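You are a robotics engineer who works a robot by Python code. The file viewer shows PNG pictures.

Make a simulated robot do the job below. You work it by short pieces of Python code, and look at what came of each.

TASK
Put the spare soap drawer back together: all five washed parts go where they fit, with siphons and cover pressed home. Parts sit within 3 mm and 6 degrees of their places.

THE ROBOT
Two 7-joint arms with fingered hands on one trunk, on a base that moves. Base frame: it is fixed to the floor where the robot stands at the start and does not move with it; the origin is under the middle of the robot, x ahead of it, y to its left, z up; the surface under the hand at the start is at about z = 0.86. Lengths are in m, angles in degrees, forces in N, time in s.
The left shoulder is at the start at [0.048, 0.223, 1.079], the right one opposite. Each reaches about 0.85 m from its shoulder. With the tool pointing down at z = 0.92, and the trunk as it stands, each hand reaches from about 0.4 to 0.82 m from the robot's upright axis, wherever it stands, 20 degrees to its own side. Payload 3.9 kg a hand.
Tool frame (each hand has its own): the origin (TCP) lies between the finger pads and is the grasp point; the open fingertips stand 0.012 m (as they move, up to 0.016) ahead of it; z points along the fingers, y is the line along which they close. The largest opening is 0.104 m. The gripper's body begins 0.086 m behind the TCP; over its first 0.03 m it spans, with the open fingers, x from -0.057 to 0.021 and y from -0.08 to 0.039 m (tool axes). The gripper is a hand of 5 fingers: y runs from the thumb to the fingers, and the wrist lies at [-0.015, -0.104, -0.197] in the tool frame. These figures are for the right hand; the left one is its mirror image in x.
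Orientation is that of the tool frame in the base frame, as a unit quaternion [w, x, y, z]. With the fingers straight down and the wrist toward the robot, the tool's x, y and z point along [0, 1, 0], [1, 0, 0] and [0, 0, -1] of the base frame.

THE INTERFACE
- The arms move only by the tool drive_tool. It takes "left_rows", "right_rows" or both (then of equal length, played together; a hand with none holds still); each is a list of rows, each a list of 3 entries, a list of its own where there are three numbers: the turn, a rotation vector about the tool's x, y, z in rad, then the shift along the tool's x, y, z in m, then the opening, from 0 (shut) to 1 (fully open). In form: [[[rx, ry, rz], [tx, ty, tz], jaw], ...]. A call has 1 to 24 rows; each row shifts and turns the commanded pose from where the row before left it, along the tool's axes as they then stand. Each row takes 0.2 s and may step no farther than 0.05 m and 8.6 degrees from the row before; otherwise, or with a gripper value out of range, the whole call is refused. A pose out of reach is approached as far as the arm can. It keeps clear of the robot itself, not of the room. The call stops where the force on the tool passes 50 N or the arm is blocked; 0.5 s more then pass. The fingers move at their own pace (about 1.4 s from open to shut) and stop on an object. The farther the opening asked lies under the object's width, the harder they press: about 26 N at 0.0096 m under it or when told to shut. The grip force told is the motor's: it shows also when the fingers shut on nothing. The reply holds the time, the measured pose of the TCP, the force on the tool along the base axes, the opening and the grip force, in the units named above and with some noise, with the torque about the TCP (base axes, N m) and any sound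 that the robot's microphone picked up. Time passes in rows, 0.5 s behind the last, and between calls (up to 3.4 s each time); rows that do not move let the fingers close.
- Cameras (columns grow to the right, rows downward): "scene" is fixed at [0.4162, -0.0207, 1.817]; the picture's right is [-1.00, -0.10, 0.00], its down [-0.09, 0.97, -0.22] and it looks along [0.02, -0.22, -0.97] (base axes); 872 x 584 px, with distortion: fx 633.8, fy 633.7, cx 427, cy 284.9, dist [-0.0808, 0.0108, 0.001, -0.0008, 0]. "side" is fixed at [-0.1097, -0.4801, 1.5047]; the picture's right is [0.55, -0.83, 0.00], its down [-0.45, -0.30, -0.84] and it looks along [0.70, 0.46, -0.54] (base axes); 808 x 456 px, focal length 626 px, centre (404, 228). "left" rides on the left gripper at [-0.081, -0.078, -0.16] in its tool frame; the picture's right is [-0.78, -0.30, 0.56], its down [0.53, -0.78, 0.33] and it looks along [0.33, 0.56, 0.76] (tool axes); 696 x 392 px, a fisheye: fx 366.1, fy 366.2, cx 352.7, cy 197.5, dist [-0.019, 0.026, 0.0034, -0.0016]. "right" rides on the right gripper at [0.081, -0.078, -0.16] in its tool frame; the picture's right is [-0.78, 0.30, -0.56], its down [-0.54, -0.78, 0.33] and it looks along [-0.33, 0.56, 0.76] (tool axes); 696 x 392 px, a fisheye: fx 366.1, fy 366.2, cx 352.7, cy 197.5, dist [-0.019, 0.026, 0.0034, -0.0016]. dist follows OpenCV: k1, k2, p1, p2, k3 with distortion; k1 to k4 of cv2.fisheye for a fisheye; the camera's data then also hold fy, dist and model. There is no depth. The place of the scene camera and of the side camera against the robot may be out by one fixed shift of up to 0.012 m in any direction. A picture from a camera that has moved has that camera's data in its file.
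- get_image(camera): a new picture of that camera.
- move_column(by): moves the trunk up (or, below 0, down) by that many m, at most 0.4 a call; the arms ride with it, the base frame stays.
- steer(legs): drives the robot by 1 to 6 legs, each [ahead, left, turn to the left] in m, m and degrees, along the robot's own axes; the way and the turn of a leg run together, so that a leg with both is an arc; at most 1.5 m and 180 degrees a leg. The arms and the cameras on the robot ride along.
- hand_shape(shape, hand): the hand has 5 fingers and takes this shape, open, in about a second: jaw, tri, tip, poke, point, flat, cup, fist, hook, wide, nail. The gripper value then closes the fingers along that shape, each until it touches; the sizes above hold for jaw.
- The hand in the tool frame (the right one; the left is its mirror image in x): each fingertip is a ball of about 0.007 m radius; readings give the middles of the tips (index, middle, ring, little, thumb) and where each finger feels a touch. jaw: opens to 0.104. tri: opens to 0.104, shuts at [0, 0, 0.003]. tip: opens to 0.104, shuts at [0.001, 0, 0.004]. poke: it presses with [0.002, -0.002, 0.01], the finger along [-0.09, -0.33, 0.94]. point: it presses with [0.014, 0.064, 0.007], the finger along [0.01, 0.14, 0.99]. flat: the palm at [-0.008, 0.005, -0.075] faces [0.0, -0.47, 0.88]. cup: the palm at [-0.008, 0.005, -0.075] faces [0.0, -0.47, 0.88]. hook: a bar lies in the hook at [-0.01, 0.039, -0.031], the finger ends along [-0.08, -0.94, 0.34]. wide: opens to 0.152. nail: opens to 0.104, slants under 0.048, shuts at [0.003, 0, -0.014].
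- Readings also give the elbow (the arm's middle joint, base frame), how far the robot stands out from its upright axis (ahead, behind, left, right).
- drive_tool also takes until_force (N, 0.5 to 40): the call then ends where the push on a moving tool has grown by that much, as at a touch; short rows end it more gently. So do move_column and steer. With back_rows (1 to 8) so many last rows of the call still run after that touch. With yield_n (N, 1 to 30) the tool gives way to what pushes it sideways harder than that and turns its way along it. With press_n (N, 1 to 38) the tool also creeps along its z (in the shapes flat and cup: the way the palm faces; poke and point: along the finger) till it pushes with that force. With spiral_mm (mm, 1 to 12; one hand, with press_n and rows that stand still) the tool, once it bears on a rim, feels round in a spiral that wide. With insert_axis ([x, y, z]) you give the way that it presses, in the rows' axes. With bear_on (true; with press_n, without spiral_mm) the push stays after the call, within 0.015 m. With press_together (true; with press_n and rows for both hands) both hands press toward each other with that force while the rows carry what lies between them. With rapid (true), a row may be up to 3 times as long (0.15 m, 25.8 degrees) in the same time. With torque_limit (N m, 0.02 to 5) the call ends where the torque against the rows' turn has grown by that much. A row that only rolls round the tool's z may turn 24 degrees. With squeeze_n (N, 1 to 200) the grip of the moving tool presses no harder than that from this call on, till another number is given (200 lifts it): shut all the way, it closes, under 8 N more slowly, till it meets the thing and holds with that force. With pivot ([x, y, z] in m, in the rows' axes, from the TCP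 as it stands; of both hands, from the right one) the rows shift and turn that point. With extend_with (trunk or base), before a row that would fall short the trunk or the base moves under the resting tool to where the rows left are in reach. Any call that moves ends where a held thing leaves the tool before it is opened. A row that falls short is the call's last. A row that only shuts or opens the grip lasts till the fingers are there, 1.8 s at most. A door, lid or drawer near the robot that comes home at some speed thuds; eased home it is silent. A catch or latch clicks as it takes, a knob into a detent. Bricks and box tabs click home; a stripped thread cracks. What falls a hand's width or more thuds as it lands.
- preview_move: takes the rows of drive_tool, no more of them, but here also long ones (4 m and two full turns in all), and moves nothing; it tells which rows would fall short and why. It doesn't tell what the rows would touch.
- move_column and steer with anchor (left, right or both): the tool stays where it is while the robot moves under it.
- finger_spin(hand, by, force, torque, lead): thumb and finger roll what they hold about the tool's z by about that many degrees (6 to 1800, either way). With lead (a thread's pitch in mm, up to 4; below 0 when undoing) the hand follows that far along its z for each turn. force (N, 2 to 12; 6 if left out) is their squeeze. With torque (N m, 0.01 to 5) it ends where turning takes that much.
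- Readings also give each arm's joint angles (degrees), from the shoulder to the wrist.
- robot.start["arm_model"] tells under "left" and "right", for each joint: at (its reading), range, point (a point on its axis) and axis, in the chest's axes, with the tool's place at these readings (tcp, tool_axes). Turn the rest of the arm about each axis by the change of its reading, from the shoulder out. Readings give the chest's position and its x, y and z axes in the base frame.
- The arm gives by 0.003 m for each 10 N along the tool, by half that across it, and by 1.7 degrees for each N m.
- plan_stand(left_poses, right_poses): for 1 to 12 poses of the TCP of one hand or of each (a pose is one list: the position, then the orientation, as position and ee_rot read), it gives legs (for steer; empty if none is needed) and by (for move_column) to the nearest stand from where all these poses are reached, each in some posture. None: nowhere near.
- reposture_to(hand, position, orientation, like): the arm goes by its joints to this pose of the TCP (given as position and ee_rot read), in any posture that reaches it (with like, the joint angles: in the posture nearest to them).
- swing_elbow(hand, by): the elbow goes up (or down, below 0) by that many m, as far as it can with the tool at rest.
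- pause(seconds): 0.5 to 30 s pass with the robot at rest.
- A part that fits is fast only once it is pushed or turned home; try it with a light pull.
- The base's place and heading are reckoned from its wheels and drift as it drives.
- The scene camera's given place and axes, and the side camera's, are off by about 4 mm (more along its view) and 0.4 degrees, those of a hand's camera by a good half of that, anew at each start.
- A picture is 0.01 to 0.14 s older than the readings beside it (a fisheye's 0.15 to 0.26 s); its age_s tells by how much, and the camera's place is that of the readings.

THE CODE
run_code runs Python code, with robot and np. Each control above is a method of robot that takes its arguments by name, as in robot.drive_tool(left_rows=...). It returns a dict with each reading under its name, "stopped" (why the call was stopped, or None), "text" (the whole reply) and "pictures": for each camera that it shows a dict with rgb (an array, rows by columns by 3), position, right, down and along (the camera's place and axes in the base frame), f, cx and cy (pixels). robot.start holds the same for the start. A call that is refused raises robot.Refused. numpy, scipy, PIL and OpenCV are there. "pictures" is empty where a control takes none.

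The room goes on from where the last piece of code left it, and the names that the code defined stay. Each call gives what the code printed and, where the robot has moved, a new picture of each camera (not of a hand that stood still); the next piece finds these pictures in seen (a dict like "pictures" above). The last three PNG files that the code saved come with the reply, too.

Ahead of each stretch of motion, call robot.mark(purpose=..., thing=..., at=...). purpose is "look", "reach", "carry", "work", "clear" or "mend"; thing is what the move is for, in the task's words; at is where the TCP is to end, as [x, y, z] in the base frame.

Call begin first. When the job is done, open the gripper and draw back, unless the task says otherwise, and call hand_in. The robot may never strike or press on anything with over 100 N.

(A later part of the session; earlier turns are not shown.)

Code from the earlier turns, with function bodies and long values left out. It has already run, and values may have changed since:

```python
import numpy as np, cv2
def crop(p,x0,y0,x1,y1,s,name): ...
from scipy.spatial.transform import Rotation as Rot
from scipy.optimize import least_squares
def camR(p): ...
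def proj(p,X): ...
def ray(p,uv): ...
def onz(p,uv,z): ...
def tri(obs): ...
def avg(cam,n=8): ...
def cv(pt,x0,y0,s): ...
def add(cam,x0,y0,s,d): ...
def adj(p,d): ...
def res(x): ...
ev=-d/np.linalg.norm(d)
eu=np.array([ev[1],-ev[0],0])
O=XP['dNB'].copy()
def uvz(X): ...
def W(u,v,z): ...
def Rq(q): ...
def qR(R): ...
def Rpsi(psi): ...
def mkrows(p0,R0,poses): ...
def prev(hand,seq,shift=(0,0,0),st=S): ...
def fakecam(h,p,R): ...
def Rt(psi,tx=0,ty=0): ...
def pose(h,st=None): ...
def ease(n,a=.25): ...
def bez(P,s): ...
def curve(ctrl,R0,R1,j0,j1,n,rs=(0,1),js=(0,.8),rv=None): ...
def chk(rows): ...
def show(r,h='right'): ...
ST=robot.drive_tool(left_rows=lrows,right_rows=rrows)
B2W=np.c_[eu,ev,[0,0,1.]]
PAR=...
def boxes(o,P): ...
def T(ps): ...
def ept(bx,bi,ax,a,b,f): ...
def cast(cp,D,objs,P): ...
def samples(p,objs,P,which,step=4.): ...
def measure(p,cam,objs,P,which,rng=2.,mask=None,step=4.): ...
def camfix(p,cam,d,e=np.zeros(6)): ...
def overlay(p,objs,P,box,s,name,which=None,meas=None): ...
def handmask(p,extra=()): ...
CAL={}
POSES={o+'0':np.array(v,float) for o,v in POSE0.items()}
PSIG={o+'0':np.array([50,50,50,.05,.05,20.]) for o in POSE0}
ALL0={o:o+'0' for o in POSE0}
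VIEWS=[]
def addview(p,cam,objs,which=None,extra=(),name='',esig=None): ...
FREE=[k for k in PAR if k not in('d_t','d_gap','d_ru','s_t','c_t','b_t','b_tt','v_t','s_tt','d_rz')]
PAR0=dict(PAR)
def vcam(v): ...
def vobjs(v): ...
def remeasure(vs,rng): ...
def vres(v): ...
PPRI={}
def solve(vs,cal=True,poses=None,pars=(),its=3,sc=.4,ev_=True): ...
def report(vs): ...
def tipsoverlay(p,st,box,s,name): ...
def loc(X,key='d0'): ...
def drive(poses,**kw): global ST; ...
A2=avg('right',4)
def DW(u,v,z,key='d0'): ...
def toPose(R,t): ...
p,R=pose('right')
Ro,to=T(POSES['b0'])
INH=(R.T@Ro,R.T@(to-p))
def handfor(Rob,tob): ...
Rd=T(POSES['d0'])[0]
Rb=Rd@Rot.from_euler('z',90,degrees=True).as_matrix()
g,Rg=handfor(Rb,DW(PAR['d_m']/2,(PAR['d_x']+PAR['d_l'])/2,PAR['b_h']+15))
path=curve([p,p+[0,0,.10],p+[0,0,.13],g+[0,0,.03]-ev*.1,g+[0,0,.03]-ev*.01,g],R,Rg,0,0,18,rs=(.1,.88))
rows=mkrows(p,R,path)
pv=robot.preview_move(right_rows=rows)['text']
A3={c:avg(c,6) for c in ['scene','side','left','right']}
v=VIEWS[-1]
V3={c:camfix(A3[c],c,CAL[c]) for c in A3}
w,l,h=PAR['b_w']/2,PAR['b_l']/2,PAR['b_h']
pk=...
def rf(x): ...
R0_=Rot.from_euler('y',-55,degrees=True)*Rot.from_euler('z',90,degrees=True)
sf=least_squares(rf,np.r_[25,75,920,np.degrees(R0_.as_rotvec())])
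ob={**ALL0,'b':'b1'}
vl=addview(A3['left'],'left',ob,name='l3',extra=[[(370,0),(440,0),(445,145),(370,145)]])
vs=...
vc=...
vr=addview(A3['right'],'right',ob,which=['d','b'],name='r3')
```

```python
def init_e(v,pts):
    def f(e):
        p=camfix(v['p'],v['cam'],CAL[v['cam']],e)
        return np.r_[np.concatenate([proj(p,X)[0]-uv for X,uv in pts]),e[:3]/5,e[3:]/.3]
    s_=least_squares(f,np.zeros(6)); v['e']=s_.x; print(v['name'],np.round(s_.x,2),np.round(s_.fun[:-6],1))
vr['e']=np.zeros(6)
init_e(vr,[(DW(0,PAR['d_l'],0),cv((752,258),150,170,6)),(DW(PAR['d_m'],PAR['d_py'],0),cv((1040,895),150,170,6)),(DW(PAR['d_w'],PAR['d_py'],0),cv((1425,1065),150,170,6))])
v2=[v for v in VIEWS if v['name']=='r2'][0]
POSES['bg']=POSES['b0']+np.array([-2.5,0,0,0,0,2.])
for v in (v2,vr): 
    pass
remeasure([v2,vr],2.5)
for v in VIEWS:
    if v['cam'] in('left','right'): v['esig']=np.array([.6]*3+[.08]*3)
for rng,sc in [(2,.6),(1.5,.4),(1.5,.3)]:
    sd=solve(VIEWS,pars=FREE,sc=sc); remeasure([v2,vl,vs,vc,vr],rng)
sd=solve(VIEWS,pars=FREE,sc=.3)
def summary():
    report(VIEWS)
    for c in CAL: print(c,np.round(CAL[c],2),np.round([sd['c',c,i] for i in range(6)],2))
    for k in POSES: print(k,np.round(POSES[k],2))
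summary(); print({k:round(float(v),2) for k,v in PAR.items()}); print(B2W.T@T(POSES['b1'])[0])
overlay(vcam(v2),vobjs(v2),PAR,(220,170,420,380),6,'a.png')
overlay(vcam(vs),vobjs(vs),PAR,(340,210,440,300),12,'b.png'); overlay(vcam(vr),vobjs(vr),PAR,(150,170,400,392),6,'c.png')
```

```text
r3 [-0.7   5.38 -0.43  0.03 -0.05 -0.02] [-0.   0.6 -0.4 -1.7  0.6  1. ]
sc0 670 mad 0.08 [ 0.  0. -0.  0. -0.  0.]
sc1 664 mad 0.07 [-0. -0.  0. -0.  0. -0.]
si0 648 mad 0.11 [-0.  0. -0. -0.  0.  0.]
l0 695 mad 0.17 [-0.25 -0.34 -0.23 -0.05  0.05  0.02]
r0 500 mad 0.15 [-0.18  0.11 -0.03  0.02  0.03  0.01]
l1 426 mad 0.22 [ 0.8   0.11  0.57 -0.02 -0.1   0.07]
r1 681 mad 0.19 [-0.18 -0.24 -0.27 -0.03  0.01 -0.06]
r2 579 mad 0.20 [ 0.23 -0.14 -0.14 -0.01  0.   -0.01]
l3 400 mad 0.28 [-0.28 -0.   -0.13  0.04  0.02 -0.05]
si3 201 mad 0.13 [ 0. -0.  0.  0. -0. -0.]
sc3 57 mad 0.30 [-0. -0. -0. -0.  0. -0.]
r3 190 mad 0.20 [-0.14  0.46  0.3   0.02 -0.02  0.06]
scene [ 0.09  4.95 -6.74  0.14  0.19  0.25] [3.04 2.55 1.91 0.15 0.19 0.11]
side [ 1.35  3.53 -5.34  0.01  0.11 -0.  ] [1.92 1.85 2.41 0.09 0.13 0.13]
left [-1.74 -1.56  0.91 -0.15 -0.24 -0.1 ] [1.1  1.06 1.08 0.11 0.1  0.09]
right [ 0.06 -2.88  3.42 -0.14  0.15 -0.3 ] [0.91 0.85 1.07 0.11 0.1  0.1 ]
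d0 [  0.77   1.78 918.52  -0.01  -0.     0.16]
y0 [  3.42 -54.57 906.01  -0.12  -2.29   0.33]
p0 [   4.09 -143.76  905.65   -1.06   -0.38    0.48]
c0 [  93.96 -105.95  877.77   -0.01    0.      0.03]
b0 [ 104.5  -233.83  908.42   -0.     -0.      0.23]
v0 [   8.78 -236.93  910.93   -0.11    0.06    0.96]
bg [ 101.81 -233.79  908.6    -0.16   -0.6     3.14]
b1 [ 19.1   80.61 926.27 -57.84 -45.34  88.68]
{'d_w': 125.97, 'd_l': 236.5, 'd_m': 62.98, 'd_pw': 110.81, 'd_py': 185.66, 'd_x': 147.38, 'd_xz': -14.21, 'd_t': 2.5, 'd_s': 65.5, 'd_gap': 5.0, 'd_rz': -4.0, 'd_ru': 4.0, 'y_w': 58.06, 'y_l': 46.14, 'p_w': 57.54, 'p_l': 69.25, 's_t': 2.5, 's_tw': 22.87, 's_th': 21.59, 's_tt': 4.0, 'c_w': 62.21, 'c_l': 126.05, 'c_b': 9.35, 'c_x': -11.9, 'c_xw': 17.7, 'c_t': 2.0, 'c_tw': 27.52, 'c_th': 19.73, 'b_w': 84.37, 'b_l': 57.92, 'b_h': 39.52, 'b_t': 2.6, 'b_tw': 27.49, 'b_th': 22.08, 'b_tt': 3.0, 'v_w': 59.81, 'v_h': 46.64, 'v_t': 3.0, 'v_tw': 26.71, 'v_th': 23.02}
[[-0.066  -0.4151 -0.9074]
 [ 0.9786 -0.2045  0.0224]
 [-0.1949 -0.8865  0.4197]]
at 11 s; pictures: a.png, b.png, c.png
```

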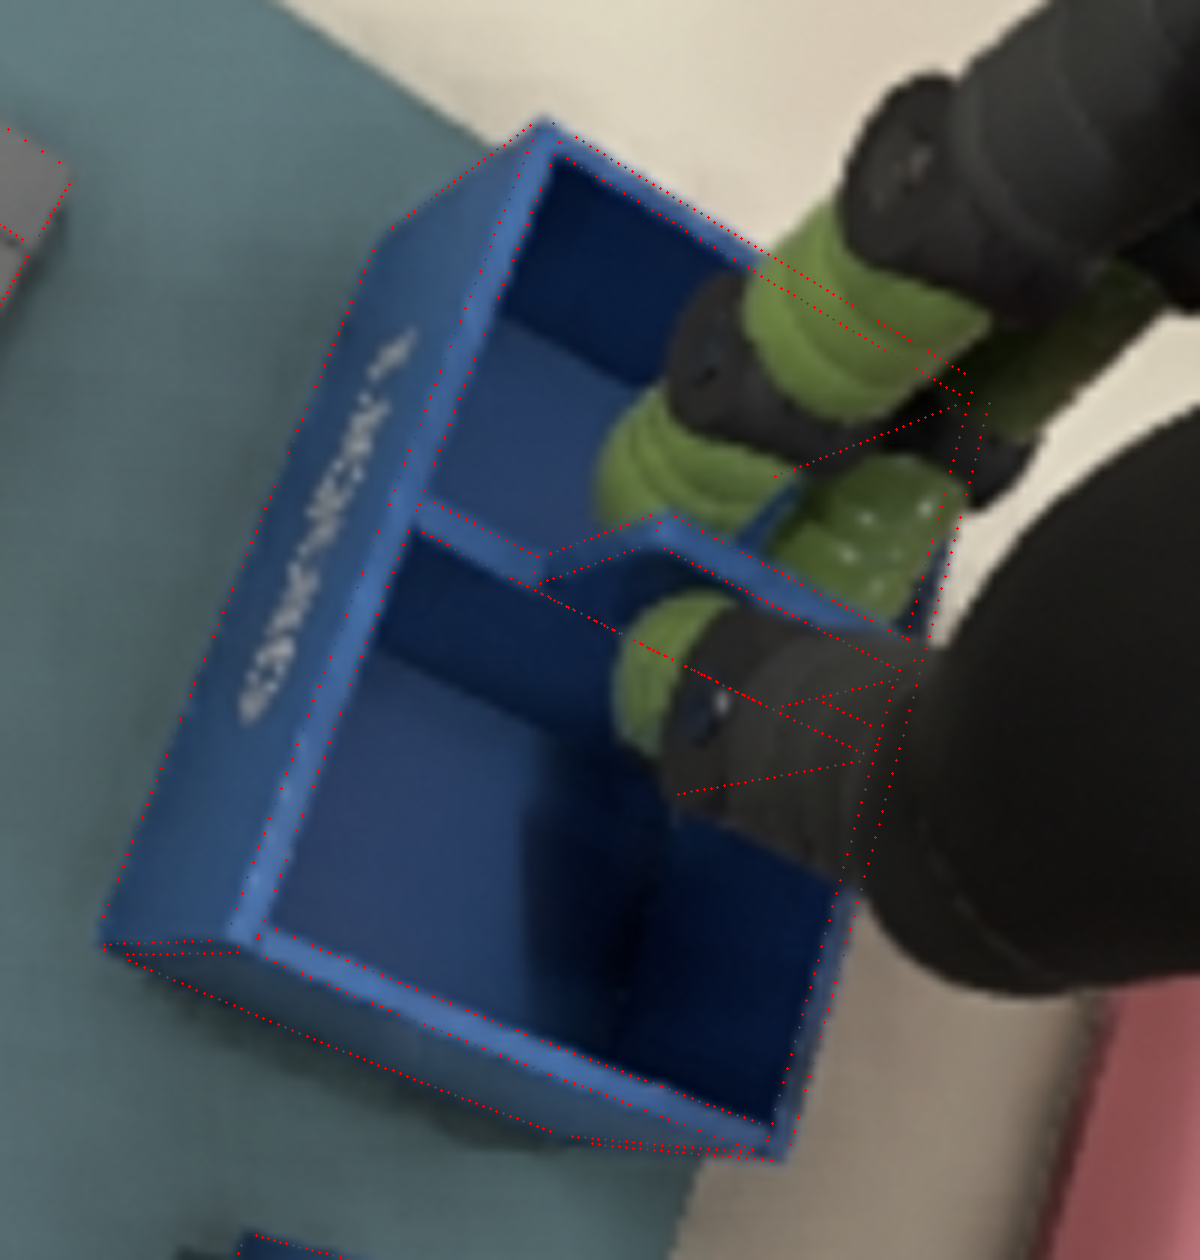

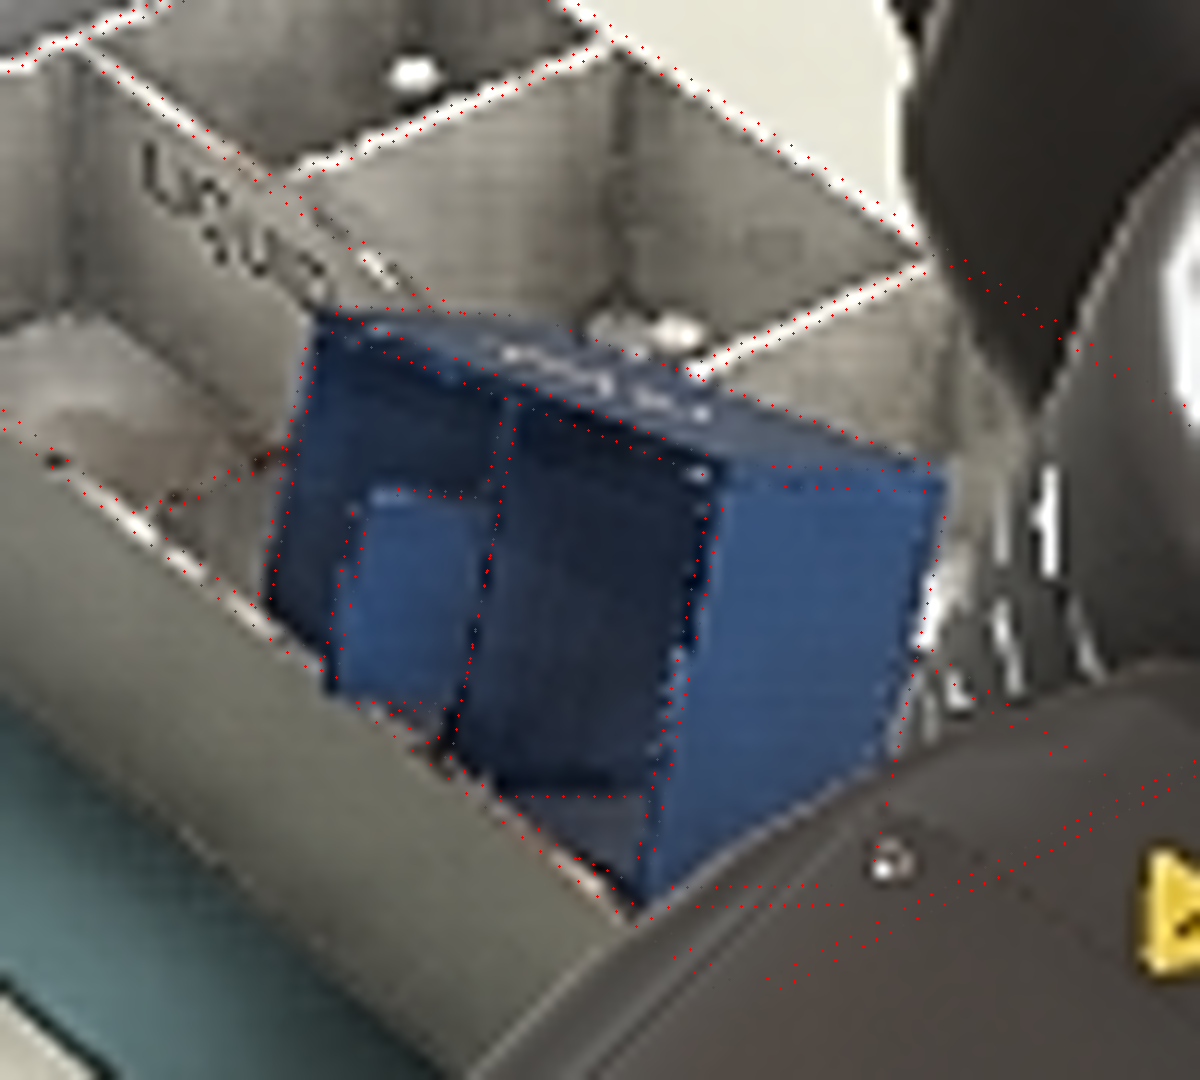

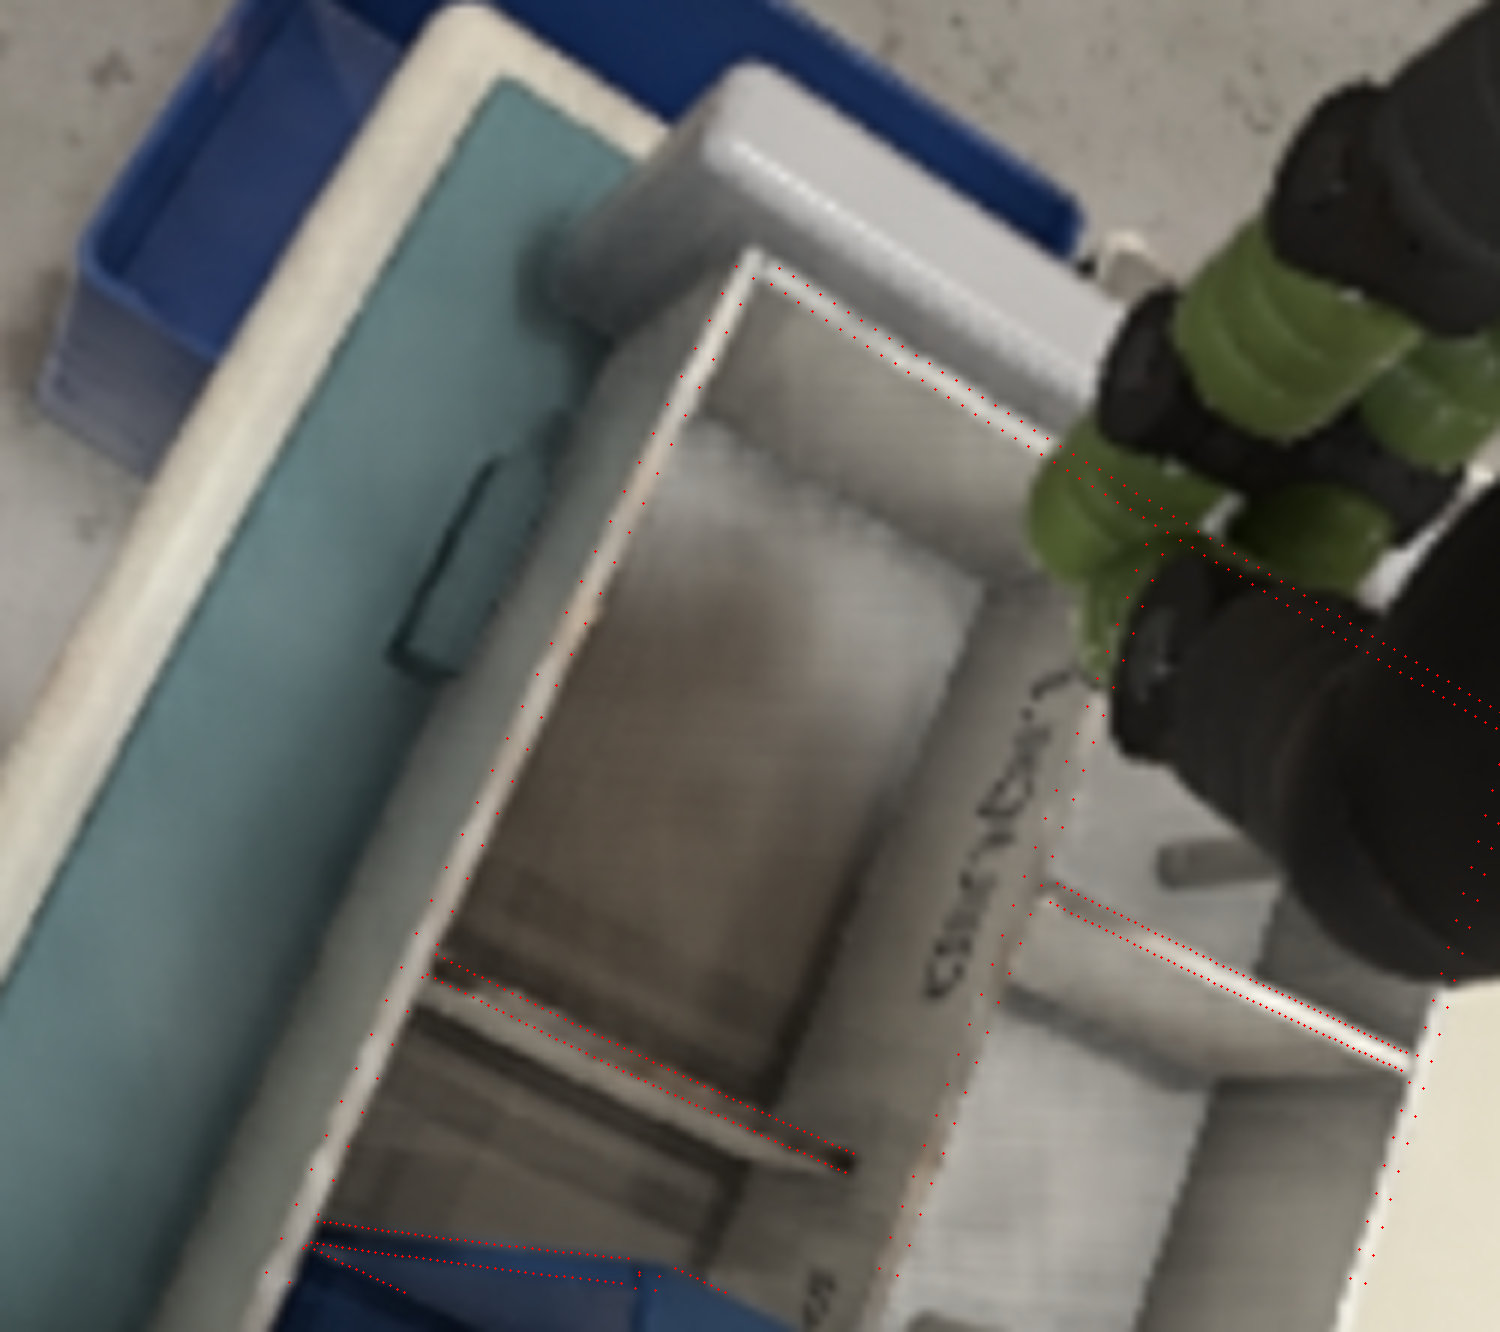

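```python
PAR['d_s']=64.7; PAR0['d_s']=64.7
Rb,tb=T(POSES['b1'])
Rfull=np.c_[Rb[:,1],Rb[:,0],-Rb[:,2]]; print(np.linalg.det(Rfull))
cands=[Rfull@Rot.from_euler('y',a,degrees=True).as_matrix() for a in (15,-15)]
Rg=min(cands,key=lambda R:R[2,2]); print(B2W.T@Rg)
ball=tb+Rb@np.array([0,-1,5.])/1000; g=ball-Rg@np.array([.001,0,.004]); pre=g-Rg[:,2]*.04; print(uvz(g),uvz(pre))
p,R=pose('right')
path=curve([p,W(-5,130,1000),pre-Rg[:,2]*.03,pre],R,Rg,1,.22,9)
rows=mkrows(p,R,path); print(chk(rows),np.array([uvz(q[0])[0] for q in path]))
# later poses
INH=(Rg.T@Rb,Rg.T@(tb-g)); Rd=T(POSES['d0'])[0]; Rup=Rd@Rot.from_euler('z',90,degrees=True).as_matrix()
e1=handfor(Rup,DW(PAR['d_m']/2,(PAR['d_x']+PAR['d_l'])/2,PAR['b_h']+15)); e2=handfor(Rup,DW(PAR['d_m']/2,(PAR['d_x']+PAR['d_l'])/2,-8))
pv=robot.preview_move(right_rows=mkrows(p,R,path+[(g,Rg,0),(g+[0,0,.05],Rg,0),(*e1,0),(*e2,0)]))['text']; print(pv)
if pv.startswith('every'):
    robot.mark(purpose='mend',thing='liquid cup',at=g.tolist())
    ST=robot.hand_shape(shape='tip',hand='right'); show(ST); drive(path,squeeze_n=6)
```

```text
0.9999999342396636
[[-0.6358 -0.066   0.7691]
 [-0.1917  0.9786 -0.0746]
 [-0.7477 -0.1949 -0.6348]]
[[ 12.5  81.4 932.5]] [[-18.2  84.4 957.9]]
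(np.float64(0.01876046714626812), np.float64(6.932142498697395)) [[ 27.8 186.8 991.7]
 [ 19.9 173.7 992.7]
 [ 10.1 157.7 992.8]
 [  0.1 141.9 991.4]
 [ -9.7 126.2 988.2]
 [-18.6 110.6 982.8]
 [-25.   95.4 974. ]
 [-22.9  85.9 962.9]
 [-18.2  84.4 957.9]]
every row is in reach
right fingertips at the last pose, as now bent (base frame): [[0.572, 0.106, 0.916], [0.588, 0.1, 0.913], [0.617, 0.083, 0.974], [0.629, 0.079, 0.977], [0.578, 0.098, 0.917]]
t 12.4 stopped None
right uvz [ 31.4 192.9 990.8] psi 72.51 z axis [ 0.0043  0.0014 -1.    ] F [0.2, -0.2, -0.7] T [-0.02, -0.01, 0.06] w 0.0958 grip 0.0
 tips [[0.0033, 0.0541, 0.003], [-0.0085, -0.004, -0.0459], [-0.025, -0.0073, -0.0568], [-0.0365, -0.0086, -0.0643], [0.0002, -0.0556, 0.0026]] 
 joints [98.8, 4.9, -69.0, 61.4, 91.5, -73.3, -17.3] chest [0.0098, 0.0022, 1.0827] base [-0.0008, 0.0001, -0.1]
t 14.8 stopped None
right uvz [-19.2  85.2 956.7] psi 76.15 z axis [ 0.7084 -0.3029 -0.6375] F [-0.2, -1.0, 0.0] T [0.02, 0.01, 0.04] w 0.024 grip 0.0
 tips [[-0.0001, 0.0164, 0.0039], [-0.0088, -0.0046, -0.0476], [-0.0252, -0.0076, -0.0561], [-0.0363, -0.0078, -0.0616], [0.0002, -0.0186, 0.0027]] 
 joints [104.1, 23.1, -89.5, 119.9, 46.7, -75.5, 5.7] chest [0.0093, 0.0019, 1.0825] base [-0.0008, 0.0001, -0.1]
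 > right joints allow a turn about the tool's z of: [70.0, -170.0]
at 15 s; pictures: scene, right, side
```

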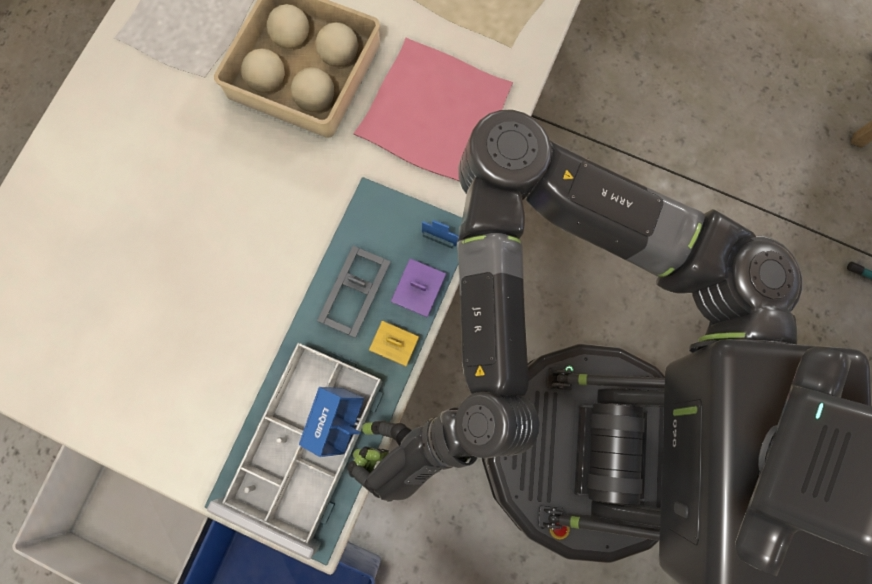

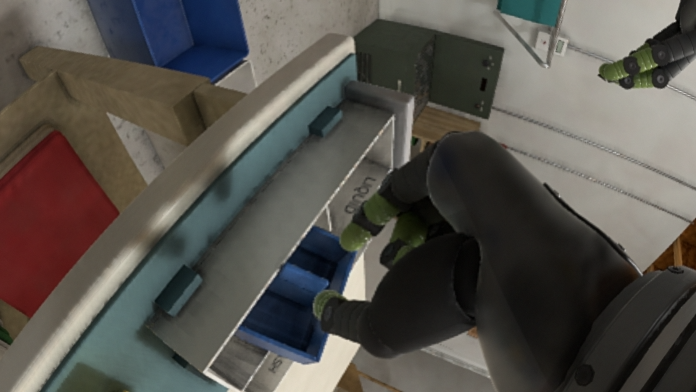

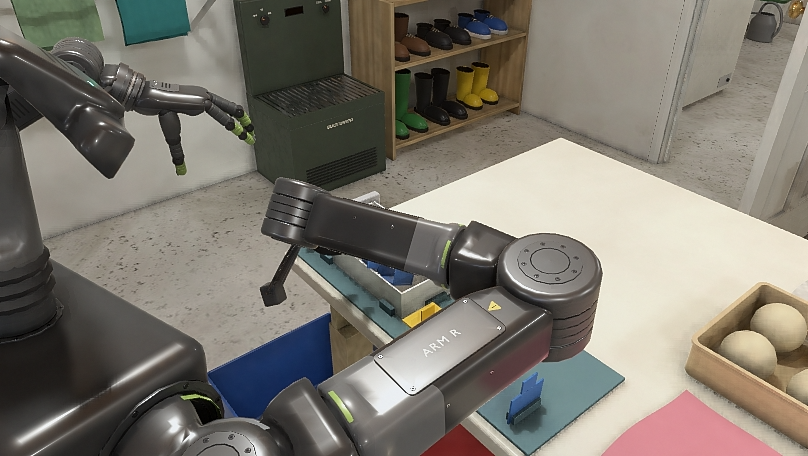

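```python
from scipy.ndimage import gaussian_filter
def bestshift(v,which,R_=8):
    p=vcam(v); im=p['rgb'].astype(float)
    gx=np.stack([gaussian_filter(im[...,c],.8,order=(0,1)) for c in range(3)],-1); gy=np.stack([gaussian_filter(im[...,c],.8,order=(1,0)) for c in range(3)],-1)
    sm=samples(p,vobjs(v),PAR,which,2.); uv=np.concatenate([s_[2] for s_ in sm.values()]); nr=np.concatenate([s_[3] for s_ in sm.values()])
    if v['mask'] is not None:
        ok=~v['mask'][uv[:,1].astype(int),uv[:,0].astype(int)]; uv=uv[ok]; nr=nr[ok]
    H,Wd=im.shape[:2]; best=[]
    for dx in range(-R_,R_+1):
        for dy in range(-R_,R_+1):
            x=np.clip(np.round(uv[:,0]+dx).astype(int),0,Wd-1); y=np.clip(np.round(uv[:,1]+dy).astype(int),0,H-1)
            gn=np.linalg.norm(gx[y,x]*nr[:,:1]+gy[y,x]*nr[:,1:],axis=1); best.append((np.sqrt(gn).mean(),dx,dy))
    return max(best)
def lock(v,which):
    sc_,dx,dy=bestshift(v,which); p=vcam(v); X=T(POSES[v['objs'][which[0]]])[1]; d=np.linalg.norm(X-p['position'])
    v['e'][:3]-=1000*d/p['f']*(dx*p['right']+dy*p['down']); print(v['name'],'shift',dx,dy)
A4={c:avg(c,5) for c in ['scene','left','right']}
v4=[addview(A4['scene'],'scene',ob,name='sc4',extra=[[(350,420),(400,415),(400,500),(345,490)],[(455,200),(520,200),(520,300),(455,300)]]),addview(A4['right'],'right',ob,which=['d','b'],name='r4'),addview(A4['left'],'left',ob,which=['d','b'],name='l4')]
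lock(v4[1],['b','d'])
for rng,sc in [(2.5,.8),(1.5,.4)]:
    remeasure(v4,rng); sd=solve(v4,cal=False,poses=['b1'],sc=sc)
remeasure(v4,1.5); sd=solve(VIEWS,pars=FREE,sc=.3); summary(); print({k:round(float(v),2) for k,v in PAR.items()})
overlay(vcam(v4[1]),vobjs(v4[1]),PAR,(180,100,440,392),5,'a.png'); crop(A4['left'],400,0,696,280,5,'b.png'); overlay(vcam(v4[0]),vobjs(v4[0]),PAR,(280,360,420,500),9,'c.png')
```

```text
r4 shift -3 -2
sc0 670 mad 0.09 [-0.  0. -0.  0.  0.  0.]
sc1 664 mad 0.07 [-0. -0. -0. -0.  0. -0.]
si0 648 mad 0.11 [-0.  0.  0.  0. -0.  0.]
l0 695 mad 0.17 [-0.23 -0.41 -0.06 -0.06  0.04  0.03]
r0 500 mad 0.15 [-0.29  0.25  0.05  0.06  0.04  0.01]
l1 426 mad 0.23 [ 0.94  0.2   0.65 -0.03 -0.12  0.09]
r1 681 mad 0.19 [-0.02 -0.26 -0.45 -0.02  0.   -0.06]
r2 579 mad 0.21 [ 0.38 -0.19 -0.28 -0.01 -0.   -0.01]
l3 400 mad 0.30 [-0.13  0.05 -0.2   0.04  0.01 -0.03]
si3 201 mad 0.13 [ 0. -0. -0. -0.  0. -0.]
sc3 57 mad 0.29 [-0. -0. -0. -0.  0. -0.]
r3 190 mad 0.20 [-0.3   0.43  0.04  0.02  0.01  0.06]
sc4 738 mad 0.10 [ 0.  0.  0.  0. -0. -0.]
r4 275 mad 0.32 [-0.06  0.    0.26 -0.01 -0.04  0.01]
l4 235 mad 0.23 [-0.1  -0.05 -0.11  0.01  0.01 -0.02]
scene [ 0.39  4.95 -6.75  0.12  0.2   0.18] [2.74 2.22 1.67 0.13 0.17 0.09]
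side [ 0.53  3.43 -5.81  0.01  0.1  -0.06] [1.8  1.72 2.25 0.09 0.13 0.11]
left [-1.24 -1.21  1.45 -0.09 -0.21 -0.05] [0.88 0.9  0.94 0.09 0.09 0.09]
right [ 0.03 -2.56  3.74 -0.2   0.23 -0.3 ] [0.74 0.56 0.72 0.1  0.08 0.08]
d0 [  0.94   1.36 917.83  -0.02   0.02   0.08]
y0 [  3.61 -54.95 905.17  -0.08  -2.31   0.26]
p0 [   4.15 -144.2   904.86   -1.13   -0.39    0.42]
c0 [  94.14 -106.5   876.95   -0.01    0.     -0.02]
b0 [ 104.55 -234.51  907.66   -0.     -0.      0.16]
v0 [   8.8  -237.48  910.      0.05    0.04    0.71]
bg [ 101.85 -234.45  907.99   -0.18   -0.62    3.08]
b1 [ 19.33  80.33 924.82 -58.26 -45.41  88.27]
{'d_w': 126.05, 'd_l': 236.72, 'd_m': 63.04, 'd_pw': 110.93, 'd_py': 185.86, 'd_x': 147.51, 'd_xz': -14.35, 'd_t': 2.5, 'd_s': 64.7, 'd_gap': 5.0, 'd_rz': -4.0, 'd_ru': 4.0, 'y_w': 58.07, 'y_l': 46.16, 'p_w': 57.57, 'p_l': 69.34, 's_t': 2.5, 's_tw': 22.85, 's_th': 21.61, 's_tt': 4.0, 'c_w': 62.26, 'c_l': 126.17, 'c_b': 9.35, 'c_x': -11.89, 'c_xw': 17.73, 'c_t': 2.0, 'c_tw': 27.52, 'c_th': 19.78, 'b_w': 84.43, 'b_l': 58.0, 'b_h': 39.42, 'b_t': 2.6, 'b_tw': 27.76, 'b_th': 22.27, 'b_tt': 3.0, 'v_w': 59.7, 'v_h': 46.72, 'v_t': 3.0, 'v_tw': 26.67, 'v_th': 23.36}
at 15 s; pictures: a.png, b.png, c.png
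```

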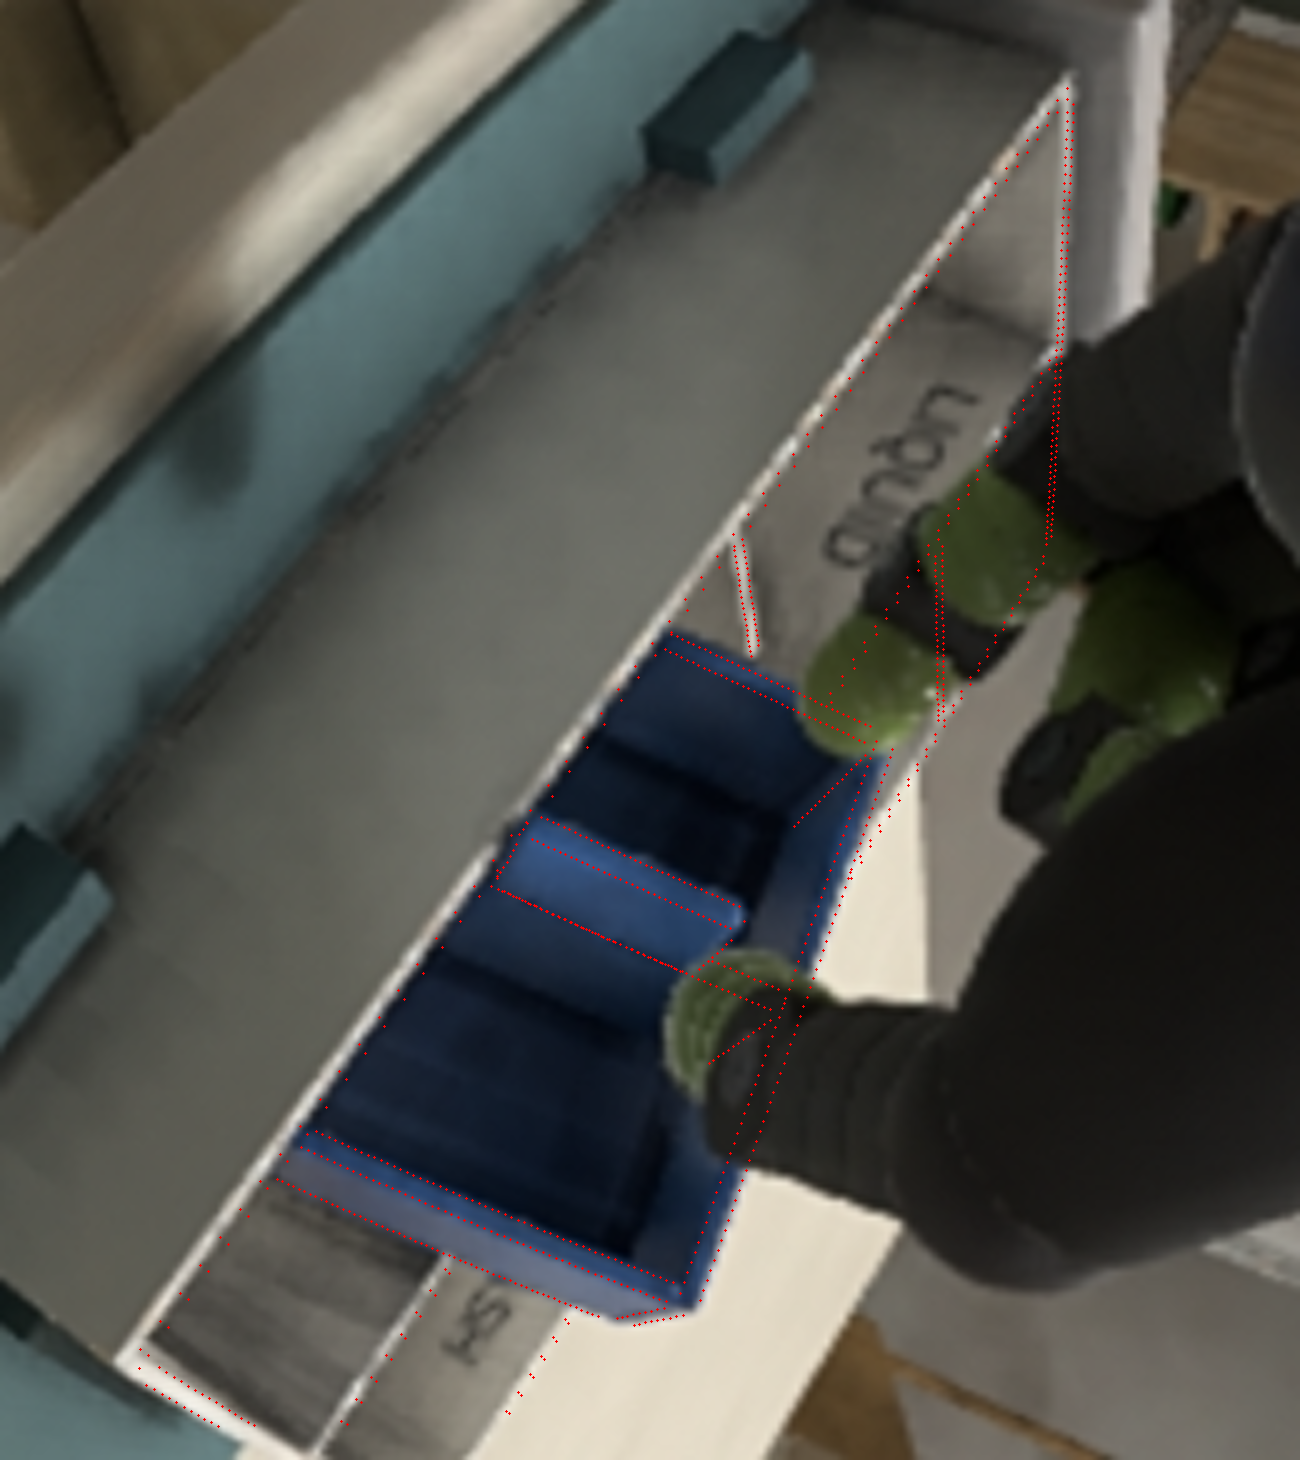

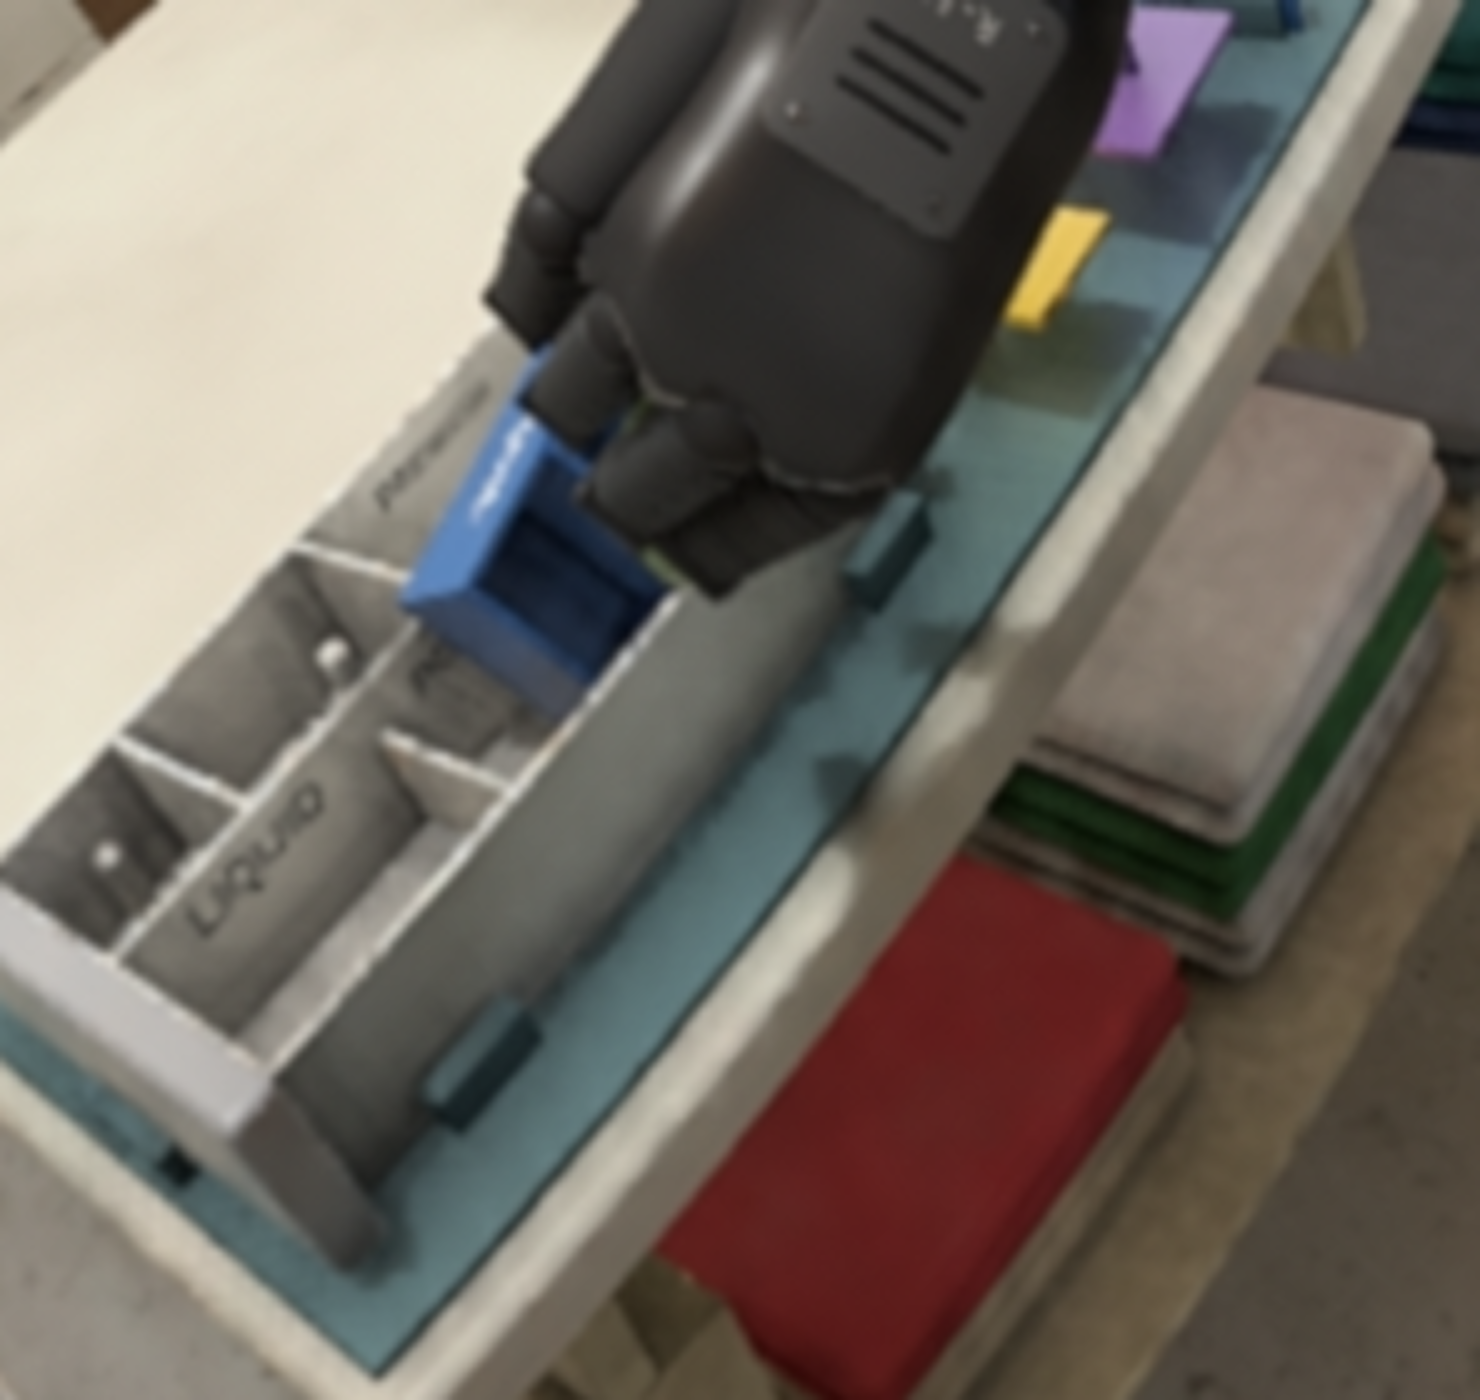

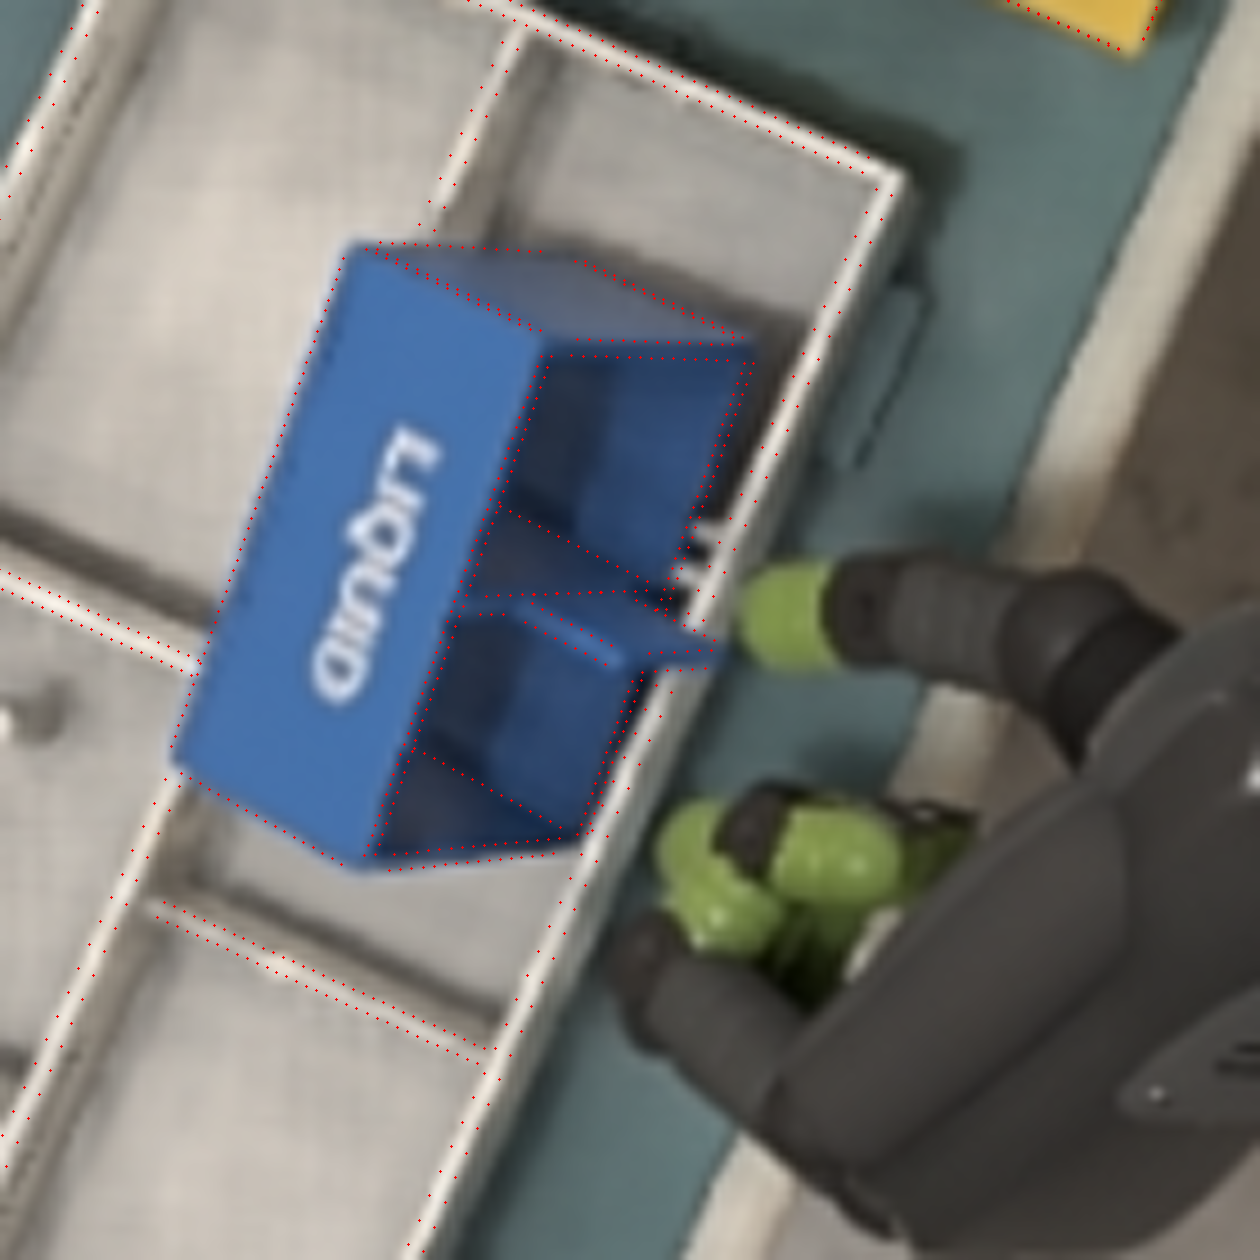

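```python
Rb,tb=T(POSES['b1']); Rg=np.c_[Rb[:,1],Rb[:,0],-Rb[:,2]]@Rot.from_euler('y',15,degrees=True).as_matrix()
if Rg[2,2]>-.6: Rg=np.c_[Rb[:,1],Rb[:,0],-Rb[:,2]]@Rot.from_euler('y',-15,degrees=True).as_matrix()
g=tb+Rb@np.array([0,-1,5.])/1000-Rg@np.array([0,-.0005,.0035]); print(uvz(g),B2W.T@Rg)
p,R=pose('right')
robot.mark(purpose='mend',thing='liquid cup',at=g.tolist())
drive(curve([p,g-Rg[:,2]*.02,g],R,Rg,.22,.16,5,rs=(0,.6))+[(g,Rg,.16),(g,Rg,0)],squeeze_n=6)
```

```text
[[ 12.5  81.4 929.9]] [[-0.6316 -0.0594  0.773 ]
 [-0.1885  0.9789 -0.0789]
 [-0.752  -0.1956 -0.6295]]
t 17.6 stopped None
right uvz [ 12.3  83.1 929.5] psi 76.22 z axis [ 0.7117 -0.3022 -0.6341] F [-0.8, 0.3, -0.4] T [0.0, -0.03, -0.02] w 0.0027 grip 6.0
 tips [[-0.0001, 0.0066, 0.0042], [-0.0095, -0.003, -0.0521], [-0.0249, -0.0064, -0.0599], [-0.0361, -0.0087, -0.0663], [0.0006, -0.0078, 0.0019]] 
 joints [100.6, 25.4, -91.8, 116.4, 42.6, -70.2, 2.8] chest [0.0104, 0.0019, 1.0838] base [-0.0008, 0.0001, -0.1]
 > left_mean force: [-0.12, -0.05, -0.06]
 > right_mean force: [-0.06, 0.07, -0.15]
 > right_touch: [[0.0015, 0.0009, 0.0031], -, -, -, [0.0007, -0.0029, 0.0027]]
 > right joints allow a turn about the tool's z of: [140.0, -190.0]
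at 18 s; pictures: scene, right, side
```

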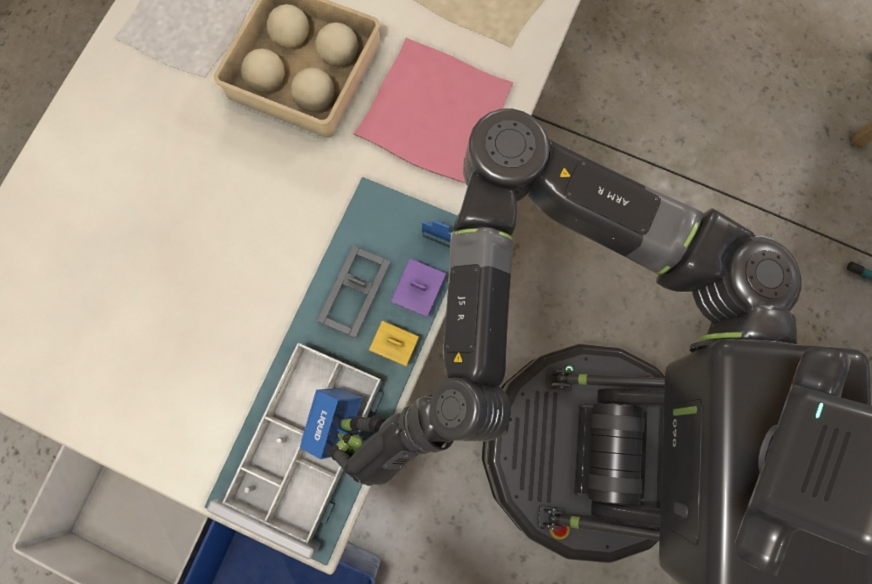

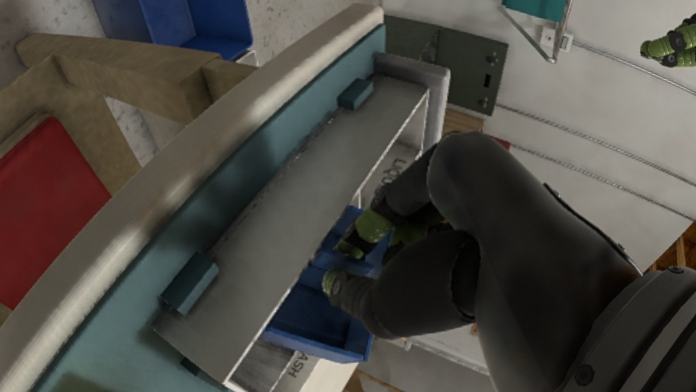

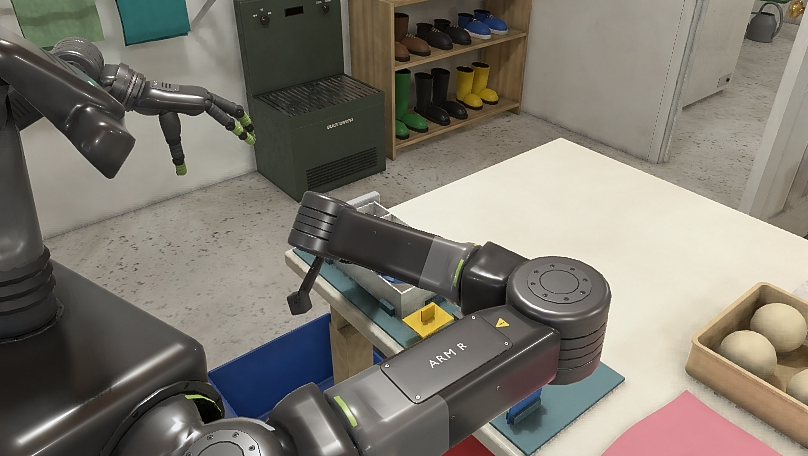

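```python
def snap(o,key,init,camsl=('right','left','scene','side'),n=4,name='',ob=None,masks={},lockit=False,which=None):
    POSES[key]=np.array(init,float); PSIG[key]=np.array([10,10,10,10,10,10.]); PPRI.pop(key,None)
    objs={**(ob or CUR),o:key}; vs_=[]
    for c in camsl:
        p=avg(c,n); ex=masks.get(c,())
        v=addview(p,c,objs,which=which or ['d',o],name=c[:2]+name,extra=ex)
        if c in('scene','side'): v['mask']=handmask(p,ex)
        vs_.append(v)
    return vs_
def refine(vs_,key,sched=((3,1.),(2,.6),(1.5,.4))):
    for rng,sc in sched:
        remeasure(vs_,rng); sd=solve(vs_,cal=False,poses=[key],sc=sc)
    report(vs_); print(key,np.round(POSES[key],2),'sd',np.round([sd['p',key,i] for i in range(6)],2))
def inhand(key):
    p,R=pose('right'); Ro,to=T(POSES[key]); return (R.T@Ro,R.T@(to-p))
CUR=dict(ALL0)
v5=snap('b','b2',POSES['b1']+[0,1.5,0,0,0,0],camsl=('right','scene'),name='5'); refine(v5,'b2')
INH=inhand('b2'); print(INH[0],INH[1]*1000)
def surf(o,step=3.):
    pts=[]
    for bx in boxes(o,PAR)[0]:
        g_=[np.linspace(bx[2*i],bx[2*i+1],max(2,int((bx[2*i+1]-bx[2*i])/step)+1)) for i in range(3)]
        pts.append(np.stack(np.meshgrid(*g_),-1).reshape(-1,3))
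    return np.concatenate(pts)
def clear(pts,R,t,others=('d',)):
    X=pts/1000@R.T+t; m=1e9
    for o in others:
        Ro,to=T(POSES[CUR[o]]); Y=(X-to)@Ro*1000
        for bx in boxes(o,PAR)[0]:
            q=np.maximum(bx[0::2]-Y,Y-bx[1::2]); d=np.linalg.norm(np.maximum(q,0),axis=1)+np.minimum(q.max(1),0); m=min(m,d.min())
    return round(float(m),1)
p,R=pose('right'); Rd=T(POSES['d0'])[0]; Rup=Rd@Rot.from_euler('z',90,degrees=True).as_matrix()
g,Rg=handfor(Rup,DW(PAR['d_m']/2,100,PAR['b_h']+8))
path=curve([p,p+[0,0,.03]+eu*.002,g-eu*.008-ev*.015,g],R,Rg,0,0,14,rs=(.08,1))
SB=surf('b'); cl=[clear(SB,Q@INH[0],q+Q@INH[1]) for q,Q,_ in path]; print(cl); print(chk(mkrows(p,R,path)),uvz(g))
if min(cl)>0:
    robot.mark(purpose='mend',thing='liquid cup',at=g.tolist()); drive(path)
```

```text
ri5 194 mad 0.47 [ 0.45 -0.47  0.33 -0.04 -0.01 -0.04]
sc5 402 mad 0.11 [ 0.  0.  0.  0. -0.  0.]
b2 [ 18.94  81.75 925.26 -58.2  -44.56  92.06] sd [0.24 0.23 0.34 0.66 0.7  0.34]
[[ 0.0571  0.967   0.2484]
 [ 0.9984 -0.0541 -0.019 ]
 [-0.0049  0.2491 -0.9685]] [-0.7518 -0.9919  7.8704]
[0.4, 0.7, -1.2, -1.2, -1.2, -1.1, 1.1, 2.9, 4.3, 4.8, 4.4, 5.3, 7.1, 8.1]
(np.float64(0.005095227478234201), np.float64(6.2424195750290234)) [[ 33.6 102.5 973. ]]
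at 18 s; pictures: none, as the robot has not moved
```

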